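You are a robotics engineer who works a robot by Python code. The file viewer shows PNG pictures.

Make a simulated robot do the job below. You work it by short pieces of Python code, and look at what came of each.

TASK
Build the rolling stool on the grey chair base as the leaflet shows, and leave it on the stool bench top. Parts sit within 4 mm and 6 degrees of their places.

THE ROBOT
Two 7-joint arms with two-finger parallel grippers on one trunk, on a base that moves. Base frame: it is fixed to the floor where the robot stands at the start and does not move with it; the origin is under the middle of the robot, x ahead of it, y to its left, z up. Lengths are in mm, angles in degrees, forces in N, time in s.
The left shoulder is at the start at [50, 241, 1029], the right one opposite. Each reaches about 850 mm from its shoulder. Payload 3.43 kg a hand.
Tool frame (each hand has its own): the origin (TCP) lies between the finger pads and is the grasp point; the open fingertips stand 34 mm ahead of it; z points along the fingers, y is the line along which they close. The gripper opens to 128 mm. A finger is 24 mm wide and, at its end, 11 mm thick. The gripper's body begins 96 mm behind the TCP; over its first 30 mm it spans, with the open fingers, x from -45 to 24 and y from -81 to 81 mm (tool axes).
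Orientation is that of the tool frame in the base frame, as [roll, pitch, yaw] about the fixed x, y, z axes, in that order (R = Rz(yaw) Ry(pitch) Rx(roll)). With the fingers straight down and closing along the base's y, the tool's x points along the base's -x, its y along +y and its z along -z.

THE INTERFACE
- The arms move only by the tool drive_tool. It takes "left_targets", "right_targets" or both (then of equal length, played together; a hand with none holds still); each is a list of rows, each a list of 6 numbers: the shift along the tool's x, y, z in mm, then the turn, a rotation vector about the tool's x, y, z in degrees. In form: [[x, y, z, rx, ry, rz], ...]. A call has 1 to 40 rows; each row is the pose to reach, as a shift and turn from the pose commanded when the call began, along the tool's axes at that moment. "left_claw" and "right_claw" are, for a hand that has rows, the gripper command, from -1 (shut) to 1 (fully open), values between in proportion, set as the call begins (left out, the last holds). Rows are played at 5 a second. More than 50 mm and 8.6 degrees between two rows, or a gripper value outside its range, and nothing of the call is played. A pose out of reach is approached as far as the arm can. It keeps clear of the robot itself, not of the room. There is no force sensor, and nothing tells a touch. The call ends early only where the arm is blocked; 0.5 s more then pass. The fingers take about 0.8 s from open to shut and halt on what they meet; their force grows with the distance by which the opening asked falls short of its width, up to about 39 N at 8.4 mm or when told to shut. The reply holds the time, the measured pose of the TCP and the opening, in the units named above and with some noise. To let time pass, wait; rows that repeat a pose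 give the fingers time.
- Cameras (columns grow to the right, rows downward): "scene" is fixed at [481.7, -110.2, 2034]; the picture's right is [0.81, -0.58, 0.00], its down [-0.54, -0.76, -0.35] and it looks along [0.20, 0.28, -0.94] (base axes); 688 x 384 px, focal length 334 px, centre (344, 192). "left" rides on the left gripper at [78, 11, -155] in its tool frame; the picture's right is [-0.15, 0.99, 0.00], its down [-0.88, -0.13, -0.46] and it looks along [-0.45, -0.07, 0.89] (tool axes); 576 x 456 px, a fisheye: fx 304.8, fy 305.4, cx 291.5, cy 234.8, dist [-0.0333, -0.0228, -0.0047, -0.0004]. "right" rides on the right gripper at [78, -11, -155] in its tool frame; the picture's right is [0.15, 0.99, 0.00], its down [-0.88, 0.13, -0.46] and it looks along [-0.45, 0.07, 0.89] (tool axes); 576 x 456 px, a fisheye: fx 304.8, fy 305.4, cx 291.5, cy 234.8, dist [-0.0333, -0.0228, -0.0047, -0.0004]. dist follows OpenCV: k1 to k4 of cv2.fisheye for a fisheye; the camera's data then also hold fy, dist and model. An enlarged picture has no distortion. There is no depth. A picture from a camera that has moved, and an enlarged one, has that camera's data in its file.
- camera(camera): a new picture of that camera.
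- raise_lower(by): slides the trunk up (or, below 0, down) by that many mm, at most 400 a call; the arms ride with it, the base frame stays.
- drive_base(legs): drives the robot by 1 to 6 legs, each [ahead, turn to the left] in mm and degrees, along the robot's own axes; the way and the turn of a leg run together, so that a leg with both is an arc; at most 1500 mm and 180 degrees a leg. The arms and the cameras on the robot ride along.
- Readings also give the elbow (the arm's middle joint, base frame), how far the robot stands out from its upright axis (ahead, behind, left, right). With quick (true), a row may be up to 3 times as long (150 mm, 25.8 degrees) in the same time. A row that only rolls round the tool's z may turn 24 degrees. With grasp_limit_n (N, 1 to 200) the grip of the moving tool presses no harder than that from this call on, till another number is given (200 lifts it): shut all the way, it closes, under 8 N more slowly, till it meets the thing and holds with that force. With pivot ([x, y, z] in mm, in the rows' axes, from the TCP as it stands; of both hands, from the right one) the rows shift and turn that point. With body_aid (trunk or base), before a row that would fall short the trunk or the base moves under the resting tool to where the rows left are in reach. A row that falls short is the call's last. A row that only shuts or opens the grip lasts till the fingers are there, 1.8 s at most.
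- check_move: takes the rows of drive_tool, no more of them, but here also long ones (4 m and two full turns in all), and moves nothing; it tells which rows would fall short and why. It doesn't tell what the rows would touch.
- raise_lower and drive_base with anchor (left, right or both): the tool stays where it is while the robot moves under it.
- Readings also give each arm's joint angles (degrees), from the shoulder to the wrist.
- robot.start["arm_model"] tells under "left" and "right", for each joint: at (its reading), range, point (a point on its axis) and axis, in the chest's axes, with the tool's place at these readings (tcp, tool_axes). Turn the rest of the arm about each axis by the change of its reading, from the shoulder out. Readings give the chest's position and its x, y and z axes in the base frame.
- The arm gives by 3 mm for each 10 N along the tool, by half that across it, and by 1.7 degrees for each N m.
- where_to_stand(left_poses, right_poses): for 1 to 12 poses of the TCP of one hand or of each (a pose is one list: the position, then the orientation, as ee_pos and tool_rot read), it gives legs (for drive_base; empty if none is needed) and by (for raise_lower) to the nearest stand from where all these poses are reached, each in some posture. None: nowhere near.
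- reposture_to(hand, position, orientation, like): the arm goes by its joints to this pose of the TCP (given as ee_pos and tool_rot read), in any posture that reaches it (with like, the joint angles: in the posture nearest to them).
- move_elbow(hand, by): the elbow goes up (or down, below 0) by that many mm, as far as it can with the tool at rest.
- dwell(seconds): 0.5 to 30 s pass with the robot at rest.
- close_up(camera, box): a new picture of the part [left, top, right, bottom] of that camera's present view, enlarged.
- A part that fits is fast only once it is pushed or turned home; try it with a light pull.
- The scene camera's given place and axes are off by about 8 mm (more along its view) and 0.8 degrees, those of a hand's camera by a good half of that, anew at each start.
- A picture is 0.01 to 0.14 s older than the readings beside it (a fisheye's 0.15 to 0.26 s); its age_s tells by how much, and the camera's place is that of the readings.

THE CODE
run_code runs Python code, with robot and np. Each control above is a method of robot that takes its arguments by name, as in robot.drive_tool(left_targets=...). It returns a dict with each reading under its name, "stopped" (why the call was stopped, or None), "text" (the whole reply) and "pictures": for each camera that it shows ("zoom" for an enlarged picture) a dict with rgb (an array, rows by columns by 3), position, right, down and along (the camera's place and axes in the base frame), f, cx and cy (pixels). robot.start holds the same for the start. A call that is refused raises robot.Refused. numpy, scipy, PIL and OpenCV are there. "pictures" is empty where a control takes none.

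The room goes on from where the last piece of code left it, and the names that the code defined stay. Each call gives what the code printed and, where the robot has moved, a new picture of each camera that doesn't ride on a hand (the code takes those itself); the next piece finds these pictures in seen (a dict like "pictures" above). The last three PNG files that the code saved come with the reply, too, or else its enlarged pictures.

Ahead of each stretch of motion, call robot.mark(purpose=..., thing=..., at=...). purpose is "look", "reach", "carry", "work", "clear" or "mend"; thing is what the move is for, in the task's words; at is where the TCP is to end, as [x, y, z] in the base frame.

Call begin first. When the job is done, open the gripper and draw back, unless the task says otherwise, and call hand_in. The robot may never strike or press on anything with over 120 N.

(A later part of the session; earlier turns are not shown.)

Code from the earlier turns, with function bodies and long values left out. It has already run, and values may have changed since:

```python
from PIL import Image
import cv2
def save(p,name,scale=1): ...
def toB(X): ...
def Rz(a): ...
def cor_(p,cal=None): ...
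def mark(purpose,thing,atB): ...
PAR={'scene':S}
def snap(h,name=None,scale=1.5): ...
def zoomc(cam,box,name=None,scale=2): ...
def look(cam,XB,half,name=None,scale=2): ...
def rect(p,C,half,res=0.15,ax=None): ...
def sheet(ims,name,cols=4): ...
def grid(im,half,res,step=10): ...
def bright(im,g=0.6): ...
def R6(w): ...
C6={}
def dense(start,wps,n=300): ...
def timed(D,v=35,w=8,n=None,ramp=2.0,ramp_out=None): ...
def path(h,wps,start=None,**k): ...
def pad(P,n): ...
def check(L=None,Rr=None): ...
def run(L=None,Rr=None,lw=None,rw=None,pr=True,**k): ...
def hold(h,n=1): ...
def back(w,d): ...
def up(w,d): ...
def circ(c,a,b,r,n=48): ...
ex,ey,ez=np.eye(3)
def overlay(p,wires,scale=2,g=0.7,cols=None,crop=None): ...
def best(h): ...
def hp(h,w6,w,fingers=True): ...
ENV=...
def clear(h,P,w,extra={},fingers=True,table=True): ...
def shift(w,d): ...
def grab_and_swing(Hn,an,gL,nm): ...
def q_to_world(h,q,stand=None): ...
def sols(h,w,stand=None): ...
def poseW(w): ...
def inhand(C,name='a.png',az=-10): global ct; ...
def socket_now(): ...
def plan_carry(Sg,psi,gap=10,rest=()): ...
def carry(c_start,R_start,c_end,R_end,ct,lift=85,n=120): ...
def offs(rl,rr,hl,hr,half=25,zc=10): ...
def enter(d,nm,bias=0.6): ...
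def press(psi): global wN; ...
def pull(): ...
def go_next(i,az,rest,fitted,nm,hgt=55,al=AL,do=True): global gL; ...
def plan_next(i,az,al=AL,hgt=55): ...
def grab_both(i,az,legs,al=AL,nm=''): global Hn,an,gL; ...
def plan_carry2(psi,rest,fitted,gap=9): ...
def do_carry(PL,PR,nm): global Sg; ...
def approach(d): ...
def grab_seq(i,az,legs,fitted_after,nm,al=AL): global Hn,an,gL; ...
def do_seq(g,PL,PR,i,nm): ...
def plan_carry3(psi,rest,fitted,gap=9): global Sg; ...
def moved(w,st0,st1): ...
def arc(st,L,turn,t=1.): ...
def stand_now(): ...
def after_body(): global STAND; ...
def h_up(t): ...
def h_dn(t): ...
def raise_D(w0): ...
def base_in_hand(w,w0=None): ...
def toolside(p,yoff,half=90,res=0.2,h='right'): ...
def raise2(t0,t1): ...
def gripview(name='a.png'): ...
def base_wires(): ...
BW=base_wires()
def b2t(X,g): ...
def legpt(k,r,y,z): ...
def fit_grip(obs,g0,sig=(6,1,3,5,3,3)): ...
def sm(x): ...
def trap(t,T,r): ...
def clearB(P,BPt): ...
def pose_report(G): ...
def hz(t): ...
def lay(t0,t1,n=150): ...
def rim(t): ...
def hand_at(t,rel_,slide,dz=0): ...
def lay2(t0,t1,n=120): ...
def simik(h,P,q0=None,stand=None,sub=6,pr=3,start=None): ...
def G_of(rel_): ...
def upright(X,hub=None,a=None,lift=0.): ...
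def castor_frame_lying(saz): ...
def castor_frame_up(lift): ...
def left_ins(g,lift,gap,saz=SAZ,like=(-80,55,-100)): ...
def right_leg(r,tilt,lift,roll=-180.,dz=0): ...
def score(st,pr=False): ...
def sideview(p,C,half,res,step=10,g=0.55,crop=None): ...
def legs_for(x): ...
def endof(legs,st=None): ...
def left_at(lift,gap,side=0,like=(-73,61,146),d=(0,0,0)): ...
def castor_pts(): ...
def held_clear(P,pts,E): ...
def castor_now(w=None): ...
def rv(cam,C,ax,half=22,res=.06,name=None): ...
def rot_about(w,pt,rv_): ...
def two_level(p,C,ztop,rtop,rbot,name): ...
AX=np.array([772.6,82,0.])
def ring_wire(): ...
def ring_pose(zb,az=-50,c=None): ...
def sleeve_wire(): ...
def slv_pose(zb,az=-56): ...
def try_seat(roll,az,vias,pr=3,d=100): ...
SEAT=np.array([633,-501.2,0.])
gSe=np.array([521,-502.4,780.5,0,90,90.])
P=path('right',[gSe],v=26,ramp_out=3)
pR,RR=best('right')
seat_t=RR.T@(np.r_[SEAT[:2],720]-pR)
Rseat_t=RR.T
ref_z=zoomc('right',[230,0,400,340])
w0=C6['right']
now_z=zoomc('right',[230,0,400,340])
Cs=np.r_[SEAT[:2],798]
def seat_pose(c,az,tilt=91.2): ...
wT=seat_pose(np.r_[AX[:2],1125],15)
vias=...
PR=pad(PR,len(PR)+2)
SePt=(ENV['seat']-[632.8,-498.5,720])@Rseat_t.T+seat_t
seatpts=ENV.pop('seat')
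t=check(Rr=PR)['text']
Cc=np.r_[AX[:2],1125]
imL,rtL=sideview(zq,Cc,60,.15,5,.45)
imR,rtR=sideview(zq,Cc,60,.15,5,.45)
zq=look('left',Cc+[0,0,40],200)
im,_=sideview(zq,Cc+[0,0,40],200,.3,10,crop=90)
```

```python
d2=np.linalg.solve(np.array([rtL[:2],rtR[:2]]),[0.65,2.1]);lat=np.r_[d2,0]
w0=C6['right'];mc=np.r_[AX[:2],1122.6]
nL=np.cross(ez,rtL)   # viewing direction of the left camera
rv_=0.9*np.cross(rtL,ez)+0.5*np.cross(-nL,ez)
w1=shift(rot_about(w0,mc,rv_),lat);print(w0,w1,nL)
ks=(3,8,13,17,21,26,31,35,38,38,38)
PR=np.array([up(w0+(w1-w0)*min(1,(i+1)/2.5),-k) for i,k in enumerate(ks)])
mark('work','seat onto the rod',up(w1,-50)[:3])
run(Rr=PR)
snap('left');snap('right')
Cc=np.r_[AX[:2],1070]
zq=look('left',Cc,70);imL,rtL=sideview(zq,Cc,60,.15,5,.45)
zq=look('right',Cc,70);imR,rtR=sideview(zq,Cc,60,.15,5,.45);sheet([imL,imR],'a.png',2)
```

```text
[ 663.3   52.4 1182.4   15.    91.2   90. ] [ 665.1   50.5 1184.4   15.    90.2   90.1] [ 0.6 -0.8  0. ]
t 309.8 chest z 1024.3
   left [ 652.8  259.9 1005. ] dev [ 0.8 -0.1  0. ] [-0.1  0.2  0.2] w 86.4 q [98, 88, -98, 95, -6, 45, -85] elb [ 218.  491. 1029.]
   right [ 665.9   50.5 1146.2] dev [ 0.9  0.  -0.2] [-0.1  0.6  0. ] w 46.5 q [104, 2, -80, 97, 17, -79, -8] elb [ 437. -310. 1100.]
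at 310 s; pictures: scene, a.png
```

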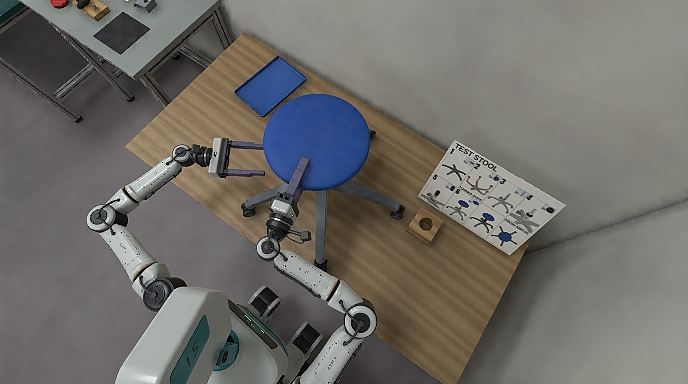

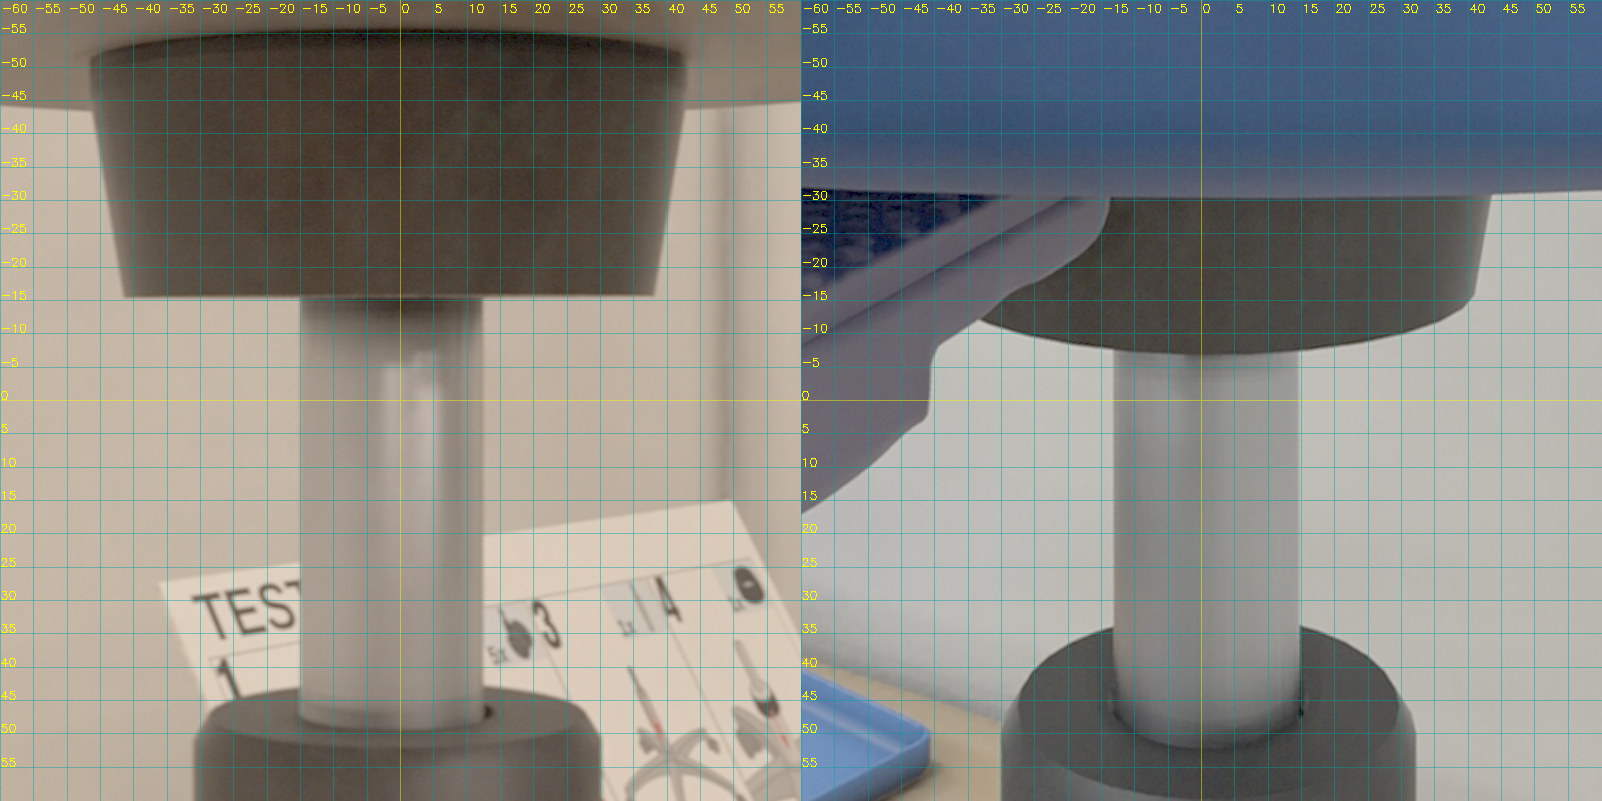

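```python
def seat_view(name='a.png'):
    snap('left');snap('right');Cc=np.r_[AX[:2],1070]
    zq=look('left',Cc,70);o=toB(cor_(zq)['position']);d=Cc-o;d[2]=0;d/=np.linalg.norm(d);rt=np.cross(d,ez)
    im,X=rect(zq,Cc,60,.15,(rt,-ez));g=im.astype(float).mean(2)
    def edge(x0,x1,z0,z1,sg):
        c=g[:,int((x0+60)/.15):int((x1+60)/.15)].mean(1);dd=sg*np.gradient(c);zz_=1130-np.arange(len(c))*.15;dd[(zz_<z0)|(zz_>z1)]=0;k=np.argmax(dd);return zz_[k]
    a,b=edge(-40,-36,1040,1100,1),edge(33,37,1040,1100,1);s=edge(-27,-22,1015,1035,-1)
    print('mount bottom L,R',round(a,1),round(b,1),'sleeve ref',round(s,1),'rel',round((a+b)/2-s,1))
    Image.fromarray(grid(bright(im,.45),60,.15,5)).save(name)
seat_view('b.png')
w0=C6['right'];run(Rr=np.array([up(w0,-k) for k in (2.5,6,9.5,12,12,12)]));seat_view()
```

```text
mount bottom L,R 1085.4 1085.6 sleeve ref 1025.8 rel 59.8
t 311.1 chest z 1024.3
   left [ 652.8  259.9 1005. ] dev [ 0.8 -0.1  0. ] [-0.1  0.2  0.2] w 86.4 q [98, 88, -98, 95, -6, 45, -85] elb [ 218.  491. 1029.]
   right [ 665.4   48.9 1134.7] dev [ 0.3 -1.6  0.3] [-0.1  0.6  0. ] w 46.5 q [103, 2, -81, 98, 15, -79, -7] elb [ 440. -308. 1091.]
mount bottom L,R 1074.4 1074.5 sleeve ref 1025.4 rel 49.0
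at 311 s; pictures: scene, b.png, a.png
```

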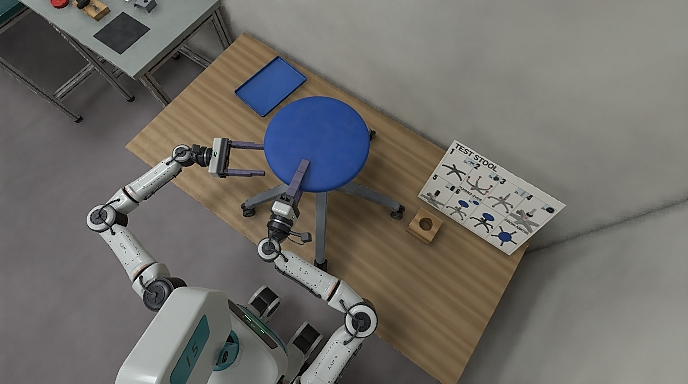

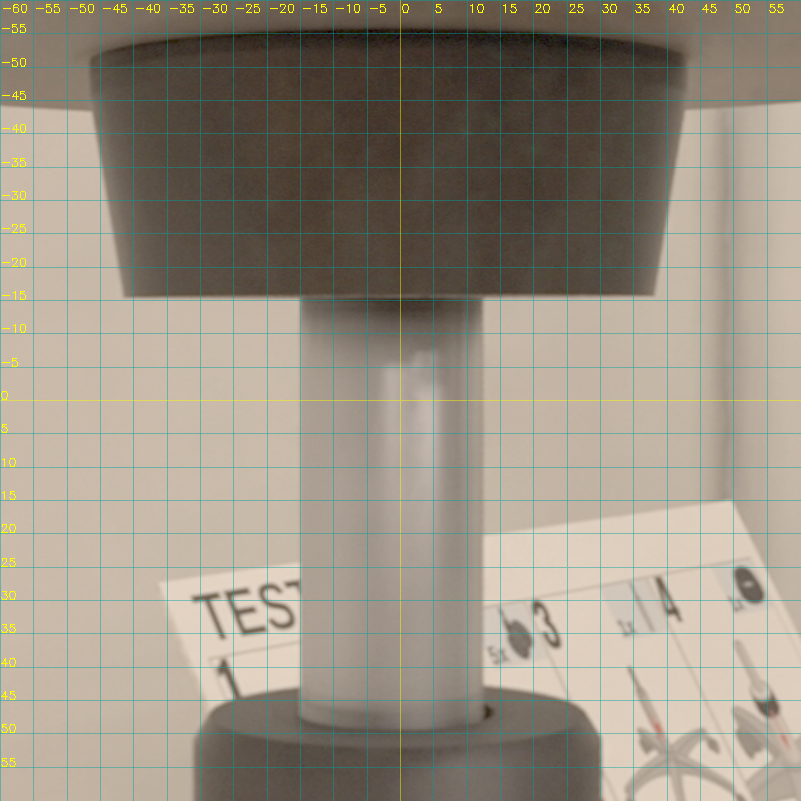

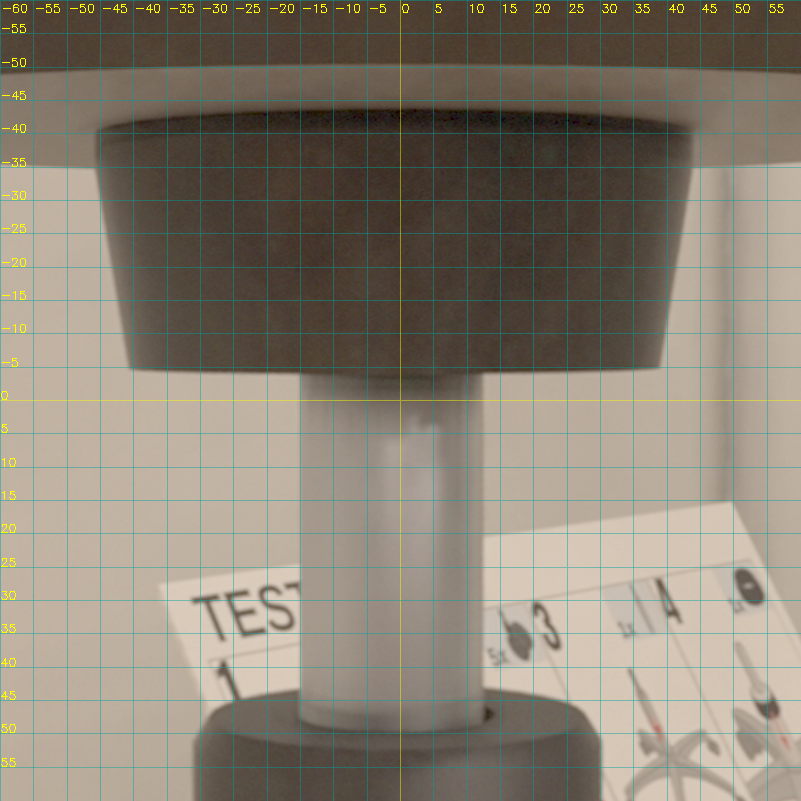

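```python
w0=C6['right'];run(Rr=np.array([up(w0,-k) for k in (2.5,5.5,8,10,10,10)]));seat_view()
```

```text
t 312.4 chest z 1024.3
   left [ 651.3  260.5 1004.8] dev [-0.7  0.5 -0.2] [-0.1  0.1  0.2] w 86.4 q [98, 88, -98, 95, -6, 45, -85] elb [ 221.  488. 1028.]
   right [ 664.6   50.  1129.9] dev [-0.5 -0.6  5.5] [-0.  -0.8  0. ] w 46.5 q [102, 2, -82, 99, 13, -79, -6] elb [ 442. -310. 1088.]
mount bottom L,R 1072.2 1070.9 sleeve ref 1025.2 rel 46.4
at 312 s; pictures: scene, a.png
```

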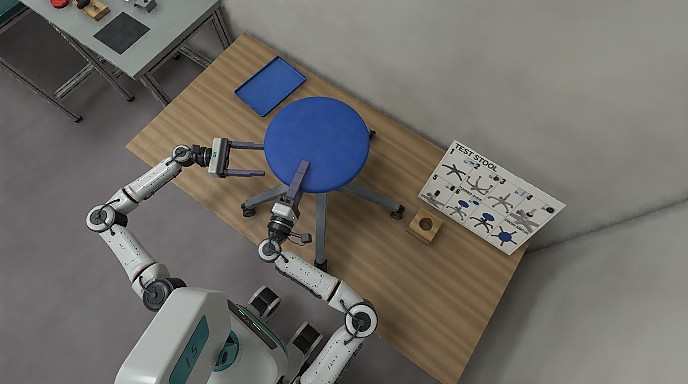

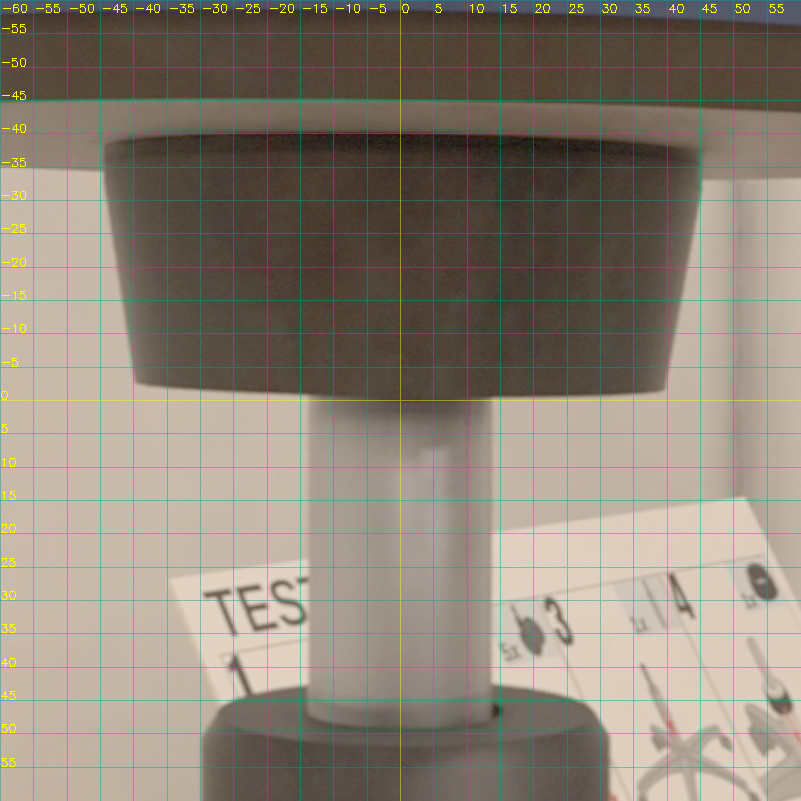

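```python
ZT=1156.5
ENV['seat']=seatpts-[632.8,-498.5,720]+np.r_[AX[:2],1071.5]
wP=np.r_[0,0,0,-25,42,0.];wP[:3]=np.r_[AX[:2],ZT]-R6(wP)@[-12,0,34]
w0=C6['left']
PL=timed(dense(w0,[np.array([638,275,1120,-54,82,0.]),np.array([660,225,1235,-42,60,0.]),shift(wP,[-35,25,48]),up(wP,8)]),v=32,ramp_out=3.5)
wRn=up(C6['right'],3.2)
PR=np.array([up(C6['right'],k) for k in (3,5,5,4,3.2)]);n=len(PL)+2;PL=pad(PL,n);PR=pad(PR,n)
clear('left',PL,20,{'right':hp('right',wRn,60)});simik('left',PL,pr=4)
t=check(PL,PR)['text'];assert 'every row' in t
mark('reach','seat centre',wP[:3])
run(Rr=PR[:3],pr=False)
run(PL,PR[2:].tolist() and np.vstack([PR[2:],PR[-1],PR[-1]]),lw=0,rw=60)
def seat_viewR(name='a.png'):
    snap('left');snap('right');Cc=np.r_[AX[:2],1050]
    zq=look('right',Cc,60);o=toB(cor_(zq)['position']);d=Cc-o;d[2]=0;D_=np.linalg.norm(d);d/=D_;rt=np.cross(d,ez)
    im,X=rect(zq,Cc,50,.125,(rt,-ez));g=im.astype(float).mean(2);zz_=1100-np.arange(g.shape[0])*.125
    def edge(x0,x1,z0,z1,sg):
        c=g[:,int((x0+50)/.125):int((x1+50)/.125)].mean(1);dd=sg*np.gradient(c);dd[(zz_<z0)|(zz_>z1)]=0;return zz_[np.argmax(dd)]
    a=edge(-4,4,1040,1075,1);s=edge(-4,4,1008,1030,-1)
    za=o[2]+(a-o[2])*(D_-40)/D_;zs=o[2]+(s-o[2])*(D_-13.8)/D_
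    print('mount bottom',round(za,1),'sleeve top',round(zs,1),'bare rod',round(za-zs,1))
    Image.fromarray(grid(bright(im,.45),50,.125,5)).save(name)
seat_viewR();save(PAR['right'],'b.png',1.5);save(PAR['left'],'c.png',1.5)
```

```text
left {'block': (525, 16), 'leaflet': (394, 16), 'base': (140, 0), 'lift': (54, 16), 'collar': (171, 0), 'sleeve': (142, 16), 'seat': (28, 16), 'right': (47, 16), 'bench': (249, 0)}
0 [99, 88, -97, 94, -8, 46, -83] elb [ 220.  490. 1027.] err 0.0
4 [112, 86, -88, 91, -30, 54, -52] elb [ 227.  489. 1041.] err 0.0
8 [133, 61, -87, 76, -61, 75, -13] elb [ 306.  437. 1139.] err 0.0
12 [136, 29, -97, 53, -70, 85, 7] elb [ 370.  304. 1226.] err 0.0
16 [131, 24, -98, 50, -72, 79, 7] elb [ 395.  279. 1212.] err 0.0
18 [131, 24, -98, 50, -72, 79, 7] elb [ 395.  279. 1212.] err 0.0
every row is in reach
t 317.7 chest z 1022.7
   left [ 759.8   87.3 1198. ] dev [-0.3 -0.5  0.2] [0.2 0.1 0.2] w 0.2 q [131, 24, -98, 50, -72, 79, 8] elb [ 397.  276. 1212.]
   right [ 667.4   50.2 1129.3] dev [ 2.3 -0.3  1.7] [-0.3  0.   0. ] w 60.8 q [102, 2, -82, 98, 14, -79, -7] elb [ 442. -309. 1088.]
mount bottom 1072.0 sleeve top 1025.5 bare rod 46.4
at 318 s; pictures: scene, a.png, b.png, c.png
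```

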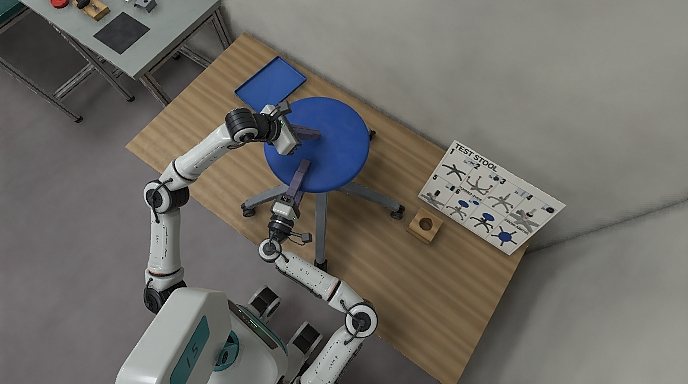

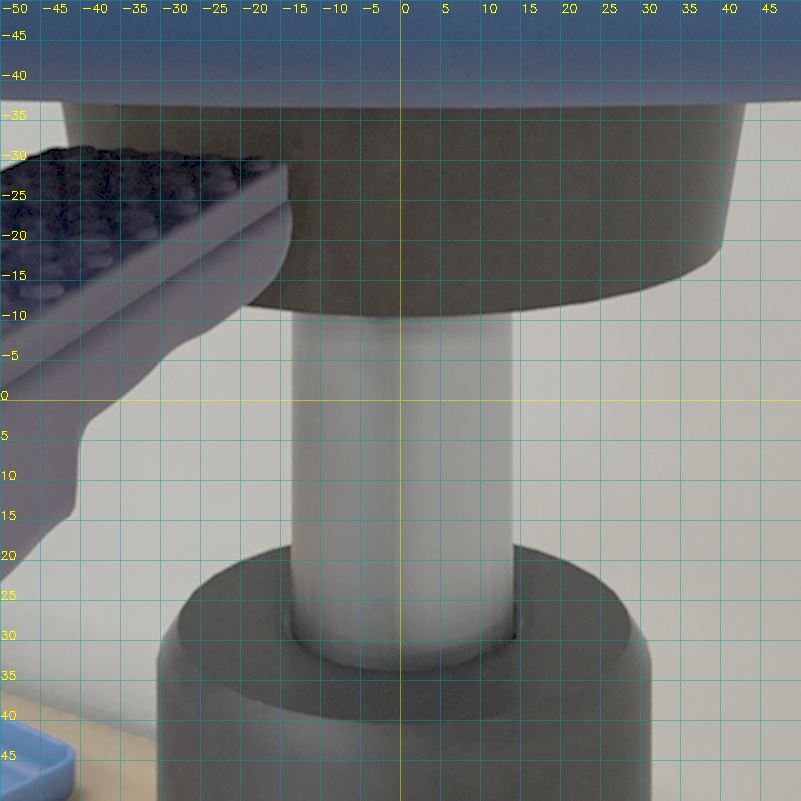

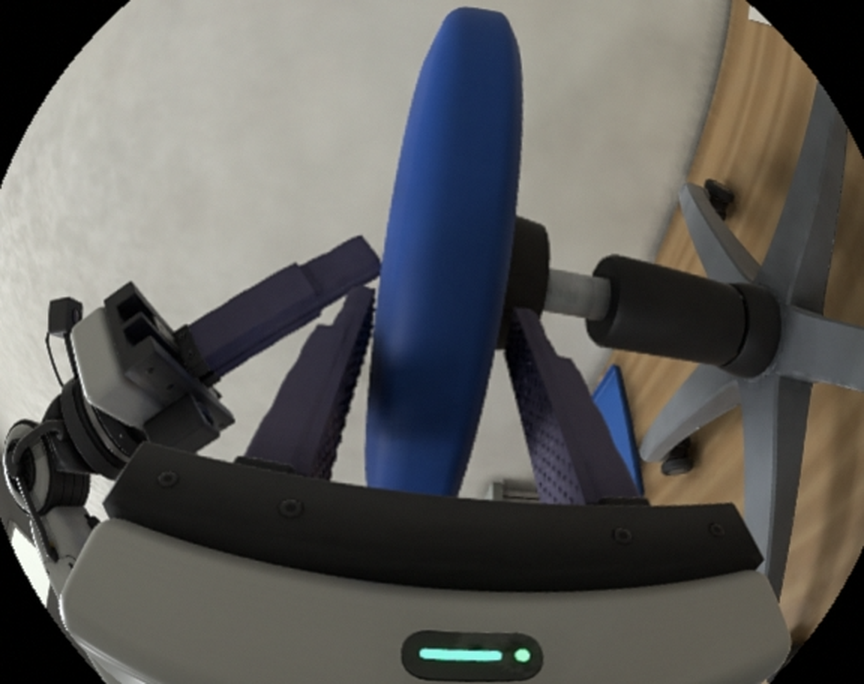

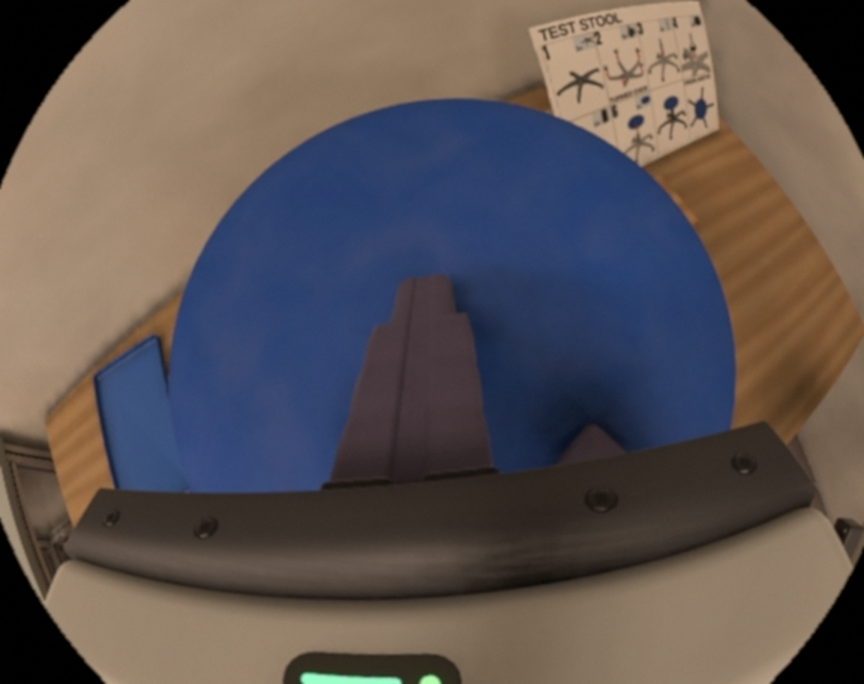

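```python
fw=Rz(-25)@ex
def pressP(k): return shift(wP,-k*ez+0.32*max(k,0)*fw)
mark('work','seat, pressed home',wP[:3])
run(np.array([pressP(k) for k in (-4,0,3,6.5,10,13,13,13)]))
seat_viewR()
```

```text
t 319.5 chest z 1025.2
   left [ 758.7   87.9 1185. ] dev [-5.1  1.8  8.2] [-0.1 -0.7  0.4] w 0.2 q [131, 27, -100, 55, -72, 76, 10] elb [ 391.  291. 1210.]
   right [ 664.7   51.7 1126.7] dev [-0.4  1.2 -0.9] [-0.3 -0.2  0.1] w 60.8 q [101, 2, -82, 99, 14, -79, -6] elb [ 442. -309. 1088.]
mount bottom 1072.2 sleeve top 1026.3 bare rod 45.9
at 320 s; pictures: scene, a.png
```

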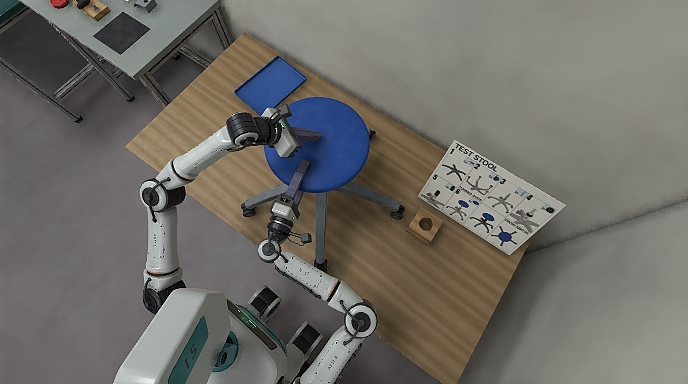

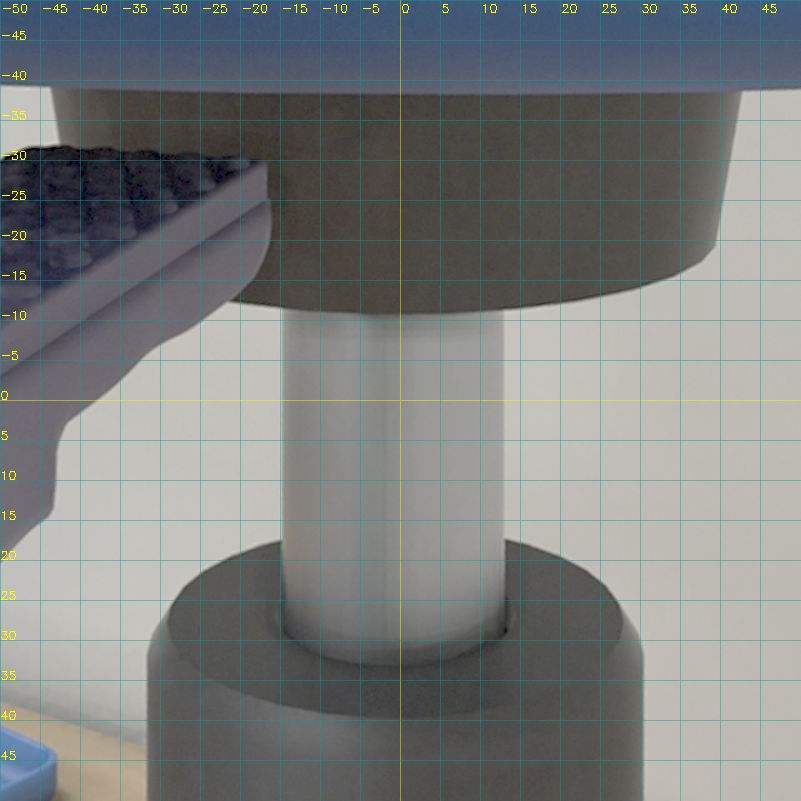

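```python
w0=C6['left']
run(np.array([up(w0,-k) for k in (2.5,5,6.5,6.5,6.5)]))
seat_viewR()
```

```text
t 320.6 chest z 1025.3
   left [ 758.2   88.  1184.7] dev [-5.6  2.  14.4] [-0.5 -1.4  0.3] w 0.2 q [131, 28, -100, 57, -72, 75, 10] elb [ 392.  295. 1211.]
   right [ 662.7   49.5 1129.2] dev [-2.4 -1.1  1.6] [-0.3 -0.2  0.1] w 60.8 q [102, 2, -82, 99, 14, -79, -6] elb [ 442. -309. 1088.]
mount bottom 1072.0 sleeve top 1026.7 bare rod 45.3
at 321 s; pictures: scene, a.png
```

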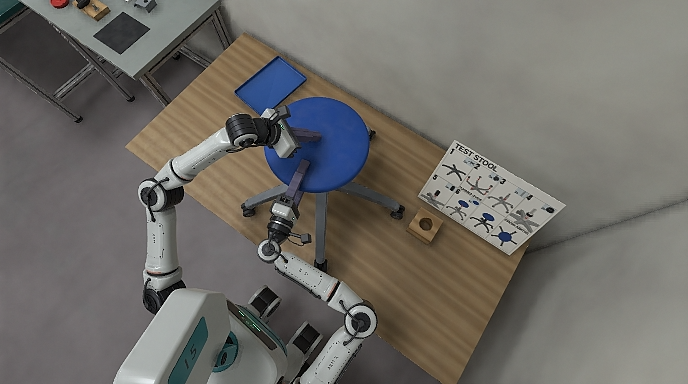

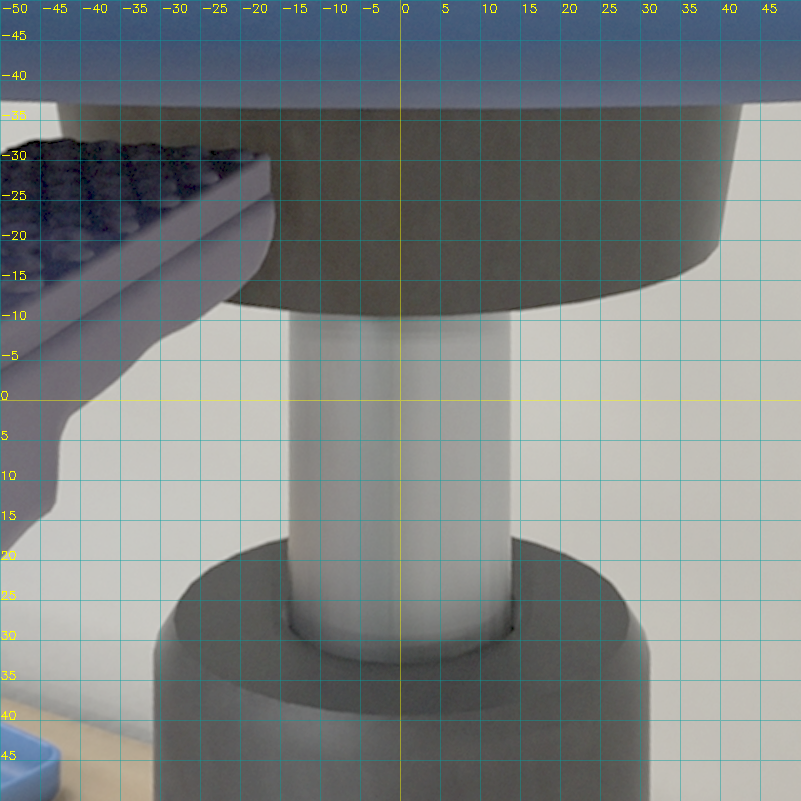

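```python
endL=np.array([600,335,1040,-56,85,0.])
PL=np.vstack([[pressP(12),pressP(3)],timed(dense(pressP(3),[shift(wP,[-12,8,30]),np.array([650,235,1225,-42,60,0.]),np.array([600,320,1130,-54,80,0.]),endL]),v=33,ramp=1.5,ramp_out=3)]);PL=pad(PL,len(PL)+1)
wRn=up(C6['right'],1.8);PR=pad(np.array([wRn]),len(PL))
clear('left',PL[3:],128,{'right':hp('right',wRn,60)})
t=check(PL,PR)['text'];assert 'every row' in t
mark('clear','seat',endL[:3])
run(PL[:4],PR[:4],pr=False);run(PL[4:],PR[4:],lw=128,pr=False)
seat_view('b.png')
mark('work','seat, light pull',wRn[:3])
run(Rr=hold('right'),rw=0)
seat_view('c.png')
def pullP(F): w=up(wRn,0.15*F);w[4]+=1.7*0.112*F;return w
run(Rr=np.array([pullP(F) for F in (3,7,11,12,12,12)]))
seat_view('a.png')
```

```text
left {'block': (523, 0), 'leaflet': (398, 0), 'base': (194, 14), 'lift': (91, 0), 'collar': (268, 14), 'sleeve': (167, 0), 'seat': (34, 0), 'right': (20, 1), 'bench': (276, 14)}
every row is in reach
mount bottom L,R 1069.6 1068.5 sleeve ref 1025.9 rel 43.1
t 326.3 chest z 1023.8
   left [ 599.9  334.8 1040.2] dev [-0.1 -0.2  0.2] [0.2 0.1 0.1] w 128.1 q [108, 97, -99, 90, -14, 61, -76] elb [ 175.  496. 1014.]
   right [ 665.5   49.3 1129.3] dev [ 0.4 -1.2 -0.1] [-0.2  0.   0.1] w 46.6 q [102, 2, -82, 98, 14, -79, -7] elb [ 442. -307. 1091.]
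mount bottom L,R 1070.4 1069.4 sleeve ref 1027.0 rel 43.0
t 327.6 chest z 1023.7
   left [ 600.2  334.8 1040. ] dev [ 0.2 -0.2 -0. ] [ 0.2  0.1 -0.1] w 128.1 q [108, 97, -99, 90, -14, 61, -76] elb [ 175.  496. 1014.]
   right [ 665.5   49.3 1129.3] dev [ 0.4 -1.2 -1.9] [-0.8  2.2  0.1] w 46.6 q [102, 2, -82, 99, 14, -79, -7] elb [ 442. -307. 1091.]
mount bottom L,R 1069.4 1069.4 sleeve ref 1027.1 rel 42.3
at 328 s; pictures: scene, b.png, c.png, a.png
```

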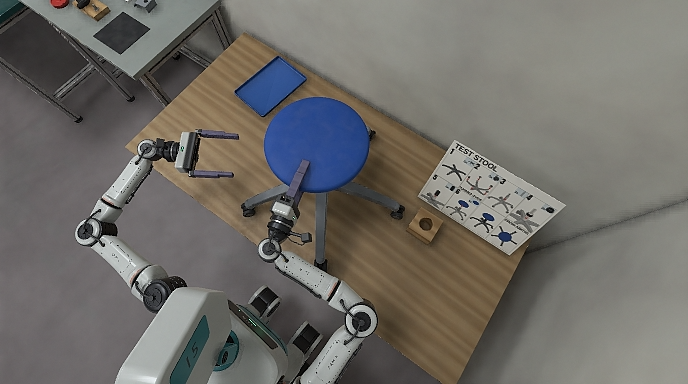

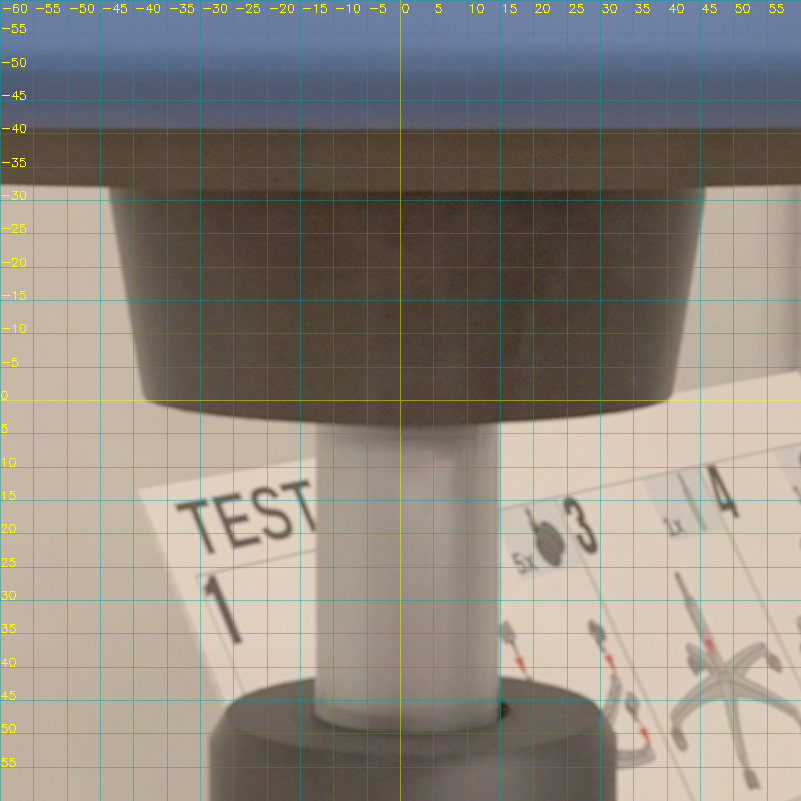

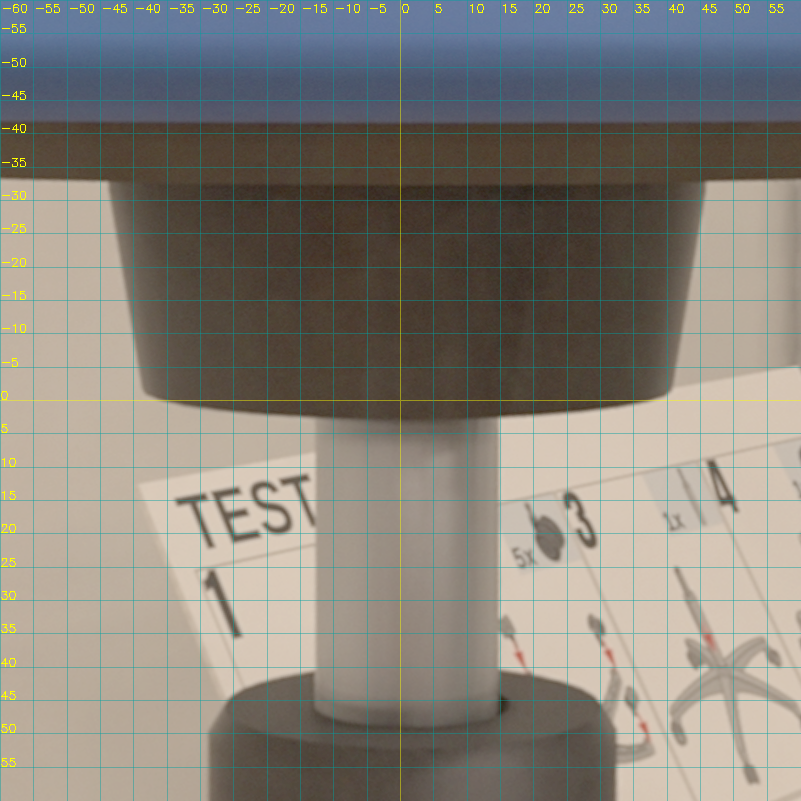

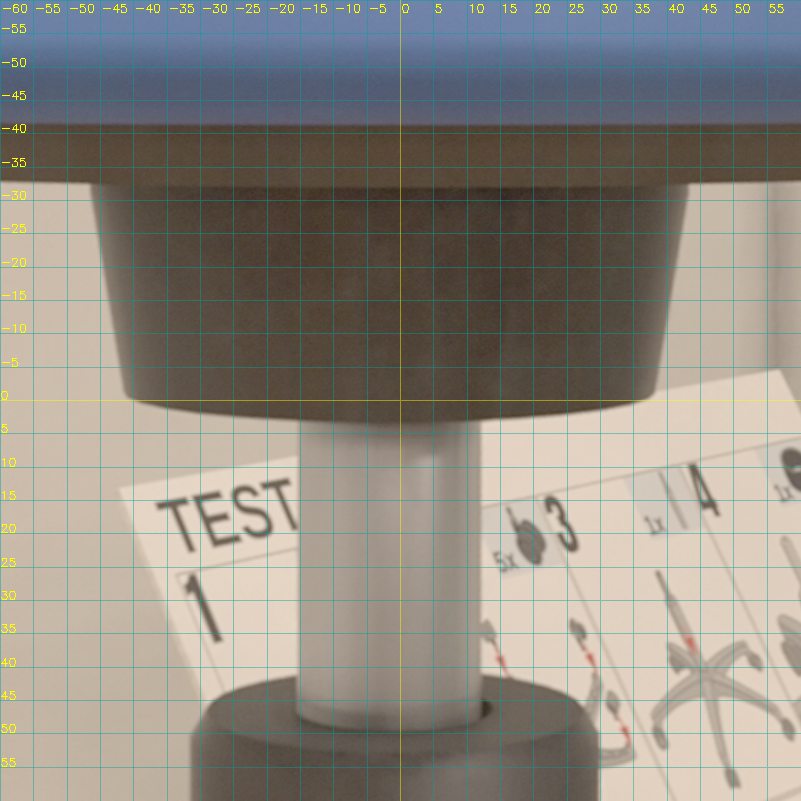

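```python
endR=np.array([535,-65,1085,24,80,80.])
PR=np.vstack([timed(dense(wRn,[back(wRn,100),endR]),v=30,ramp=2,ramp_out=3)]);PR=pad(np.vstack([[wRn,wRn,wRn],PR]),len(PR)+4)
clear('right',PR[2:],128);simik('right',PR,pr=4)
t=check(Rr=PR)['text'];assert 'every row' in t
mark('clear','seat',endR[:3])
run(Rr=np.array([pullP(5),wRn]),pr=False)
run(Rr=PR,rw=128)
snap('left','a.png');snap('right','b.png');snap('scene')
zb_=look('scene',[773,82,900],520);Image.fromarray(overlay(zb_,[upright(w) for w in BW]+[circ(np.r_[AX[:2],1135],ex,ey,160)],scale=2)).save('c.png')
```

```text
right {'block': (403, 10), 'leaflet': (398, 0), 'base': (167, 10), 'lift': (64, 0), 'collar': (146, 0), 'sleeve': (57, 0), 'seat': (34, 0), 'bench': (282, 10)}
0 [102, 2, -82, 98, 14, -79, -7] elb [ 438. -309. 1090.] err 0.0
4 [102, 2, -81, 104, 15, -84, -6] elb [ 438. -310. 1093.] err 0.0
8 [103, 11, -77, 127, 22, -98, -6] elb [ 431. -354. 1099.] err 0.0
12 [101, 29, -74, 138, 33, -86, -18] elb [ 401. -447. 1083.] err 0.0
13 [101, 29, -74, 138, 33, -86, -18] elb [ 401. -447. 1083.] err 0.0
every row is in reach
t 332.1 chest z 1023.7
   left [ 599.9  334.7 1040.2] dev [-0.1 -0.3  0.2] [ 0.3  0.1 -0.3] w 128.1 q [111, 97, -101, 90, -14, 61, -76] elb [ 175.  497. 1015.]
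   right [ 534.7  -65.3 1085.1] dev [-0.3 -0.3  0.1] [ 0.2  0.  -0. ] w 127.9 q [101, 29, -74, 139, 34, -86, -17] elb [ 403. -447. 1087.]
at 332 s; pictures: scene, a.png, b.png, c.png
```

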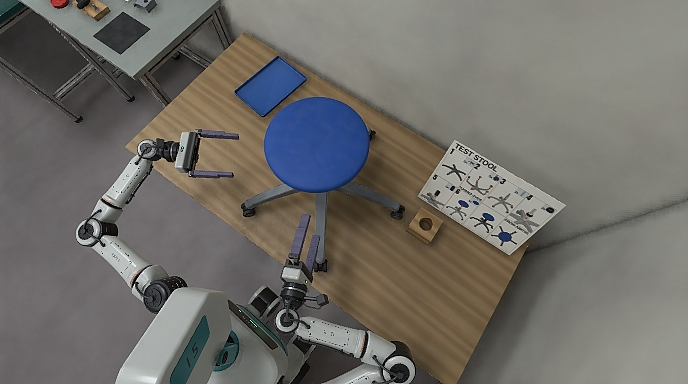

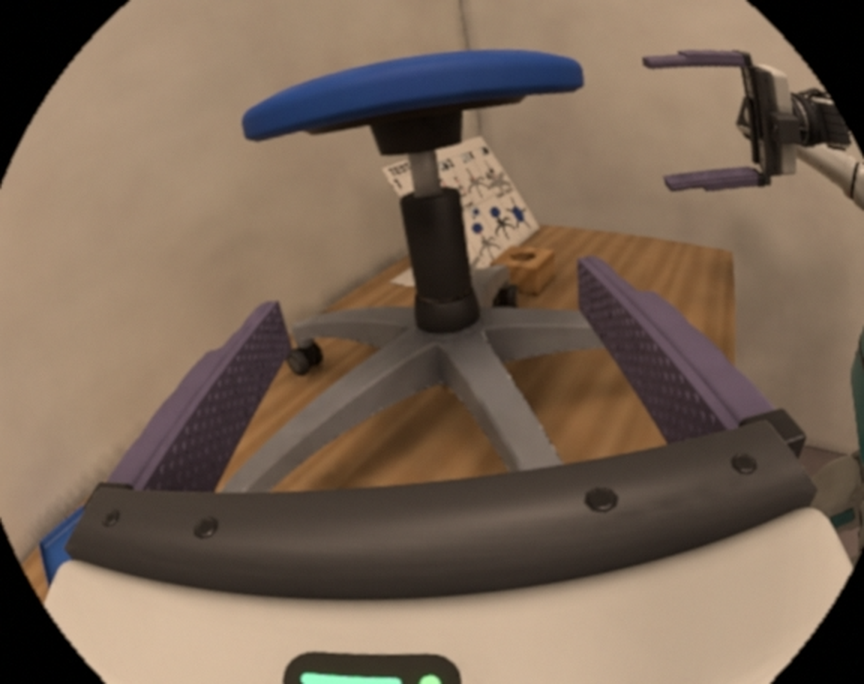

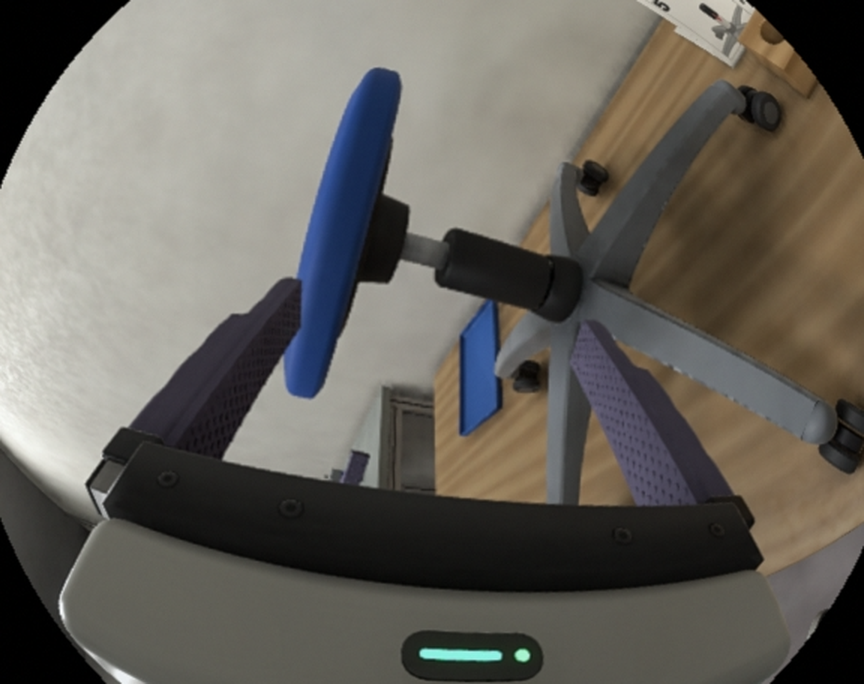

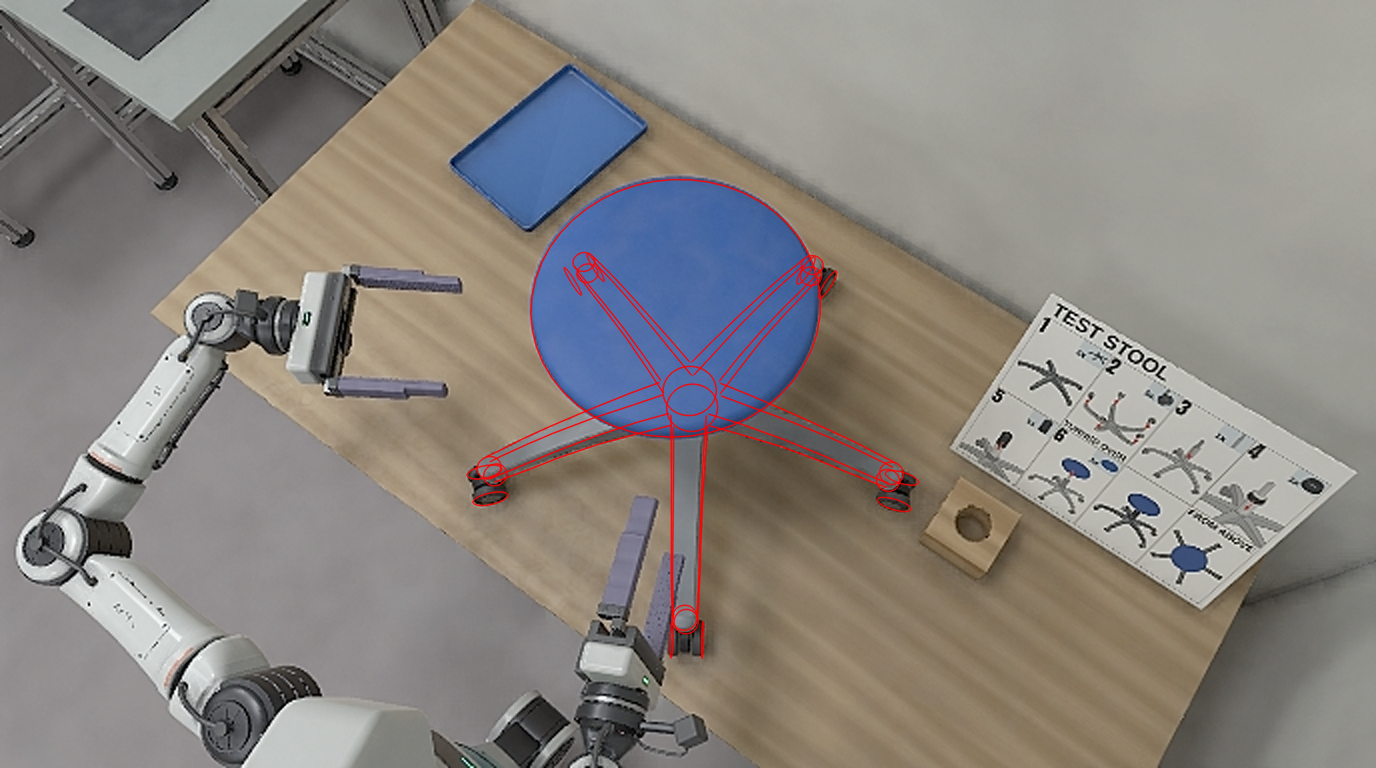

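```python
Cc=np.r_[AX[:2],1020]
zq=look('left',Cc,200);imL,_=sideview(zq,Cc,180,.45,20,.5)
zq=look('right',Cc,200);imR,_=sideview(zq,Cc,180,.45,20,.5);sheet([imL,imR],'a.png',2)
ims=[]
for k,cam in ((0,'right'),(1,'right'),(2,'right'),(3,'right'),(4,'right'),(0,'scene'),(1,'scene'),(4,'scene')):
    X=upright(legpt(k,310,0,835))
    try:
        z_=look(cam,X,55);W_=[upright(w) for w in BW[2+8*k:2+8*k+4]]
        im=overlay(z_,W_,1);h_,w_=im.shape[:2];m=min(h_,w_);ims.append(cv2.resize(im[(h_-m)//2:(h_+m)//2,(w_-m)//2:(w_+m)//2],(380,380)))
    except Exception as e: print(k,cam,e)
sheet(ims,'b.png',4)
s0=robot.start['pictures']['scene']['rgb'];s1=PAR['scene']['rgb'] if False else robot.camera(camera='scene')['pictures']['scene']['rgb']
Image.fromarray(cv2.resize(np.vstack([s0,s1]),None,fx=1.6,fy=1.6,interpolation=cv2.INTER_CUBIC)).save('c.png')
```

```text
at 332 s; pictures: a.png, b.png, c.png
```

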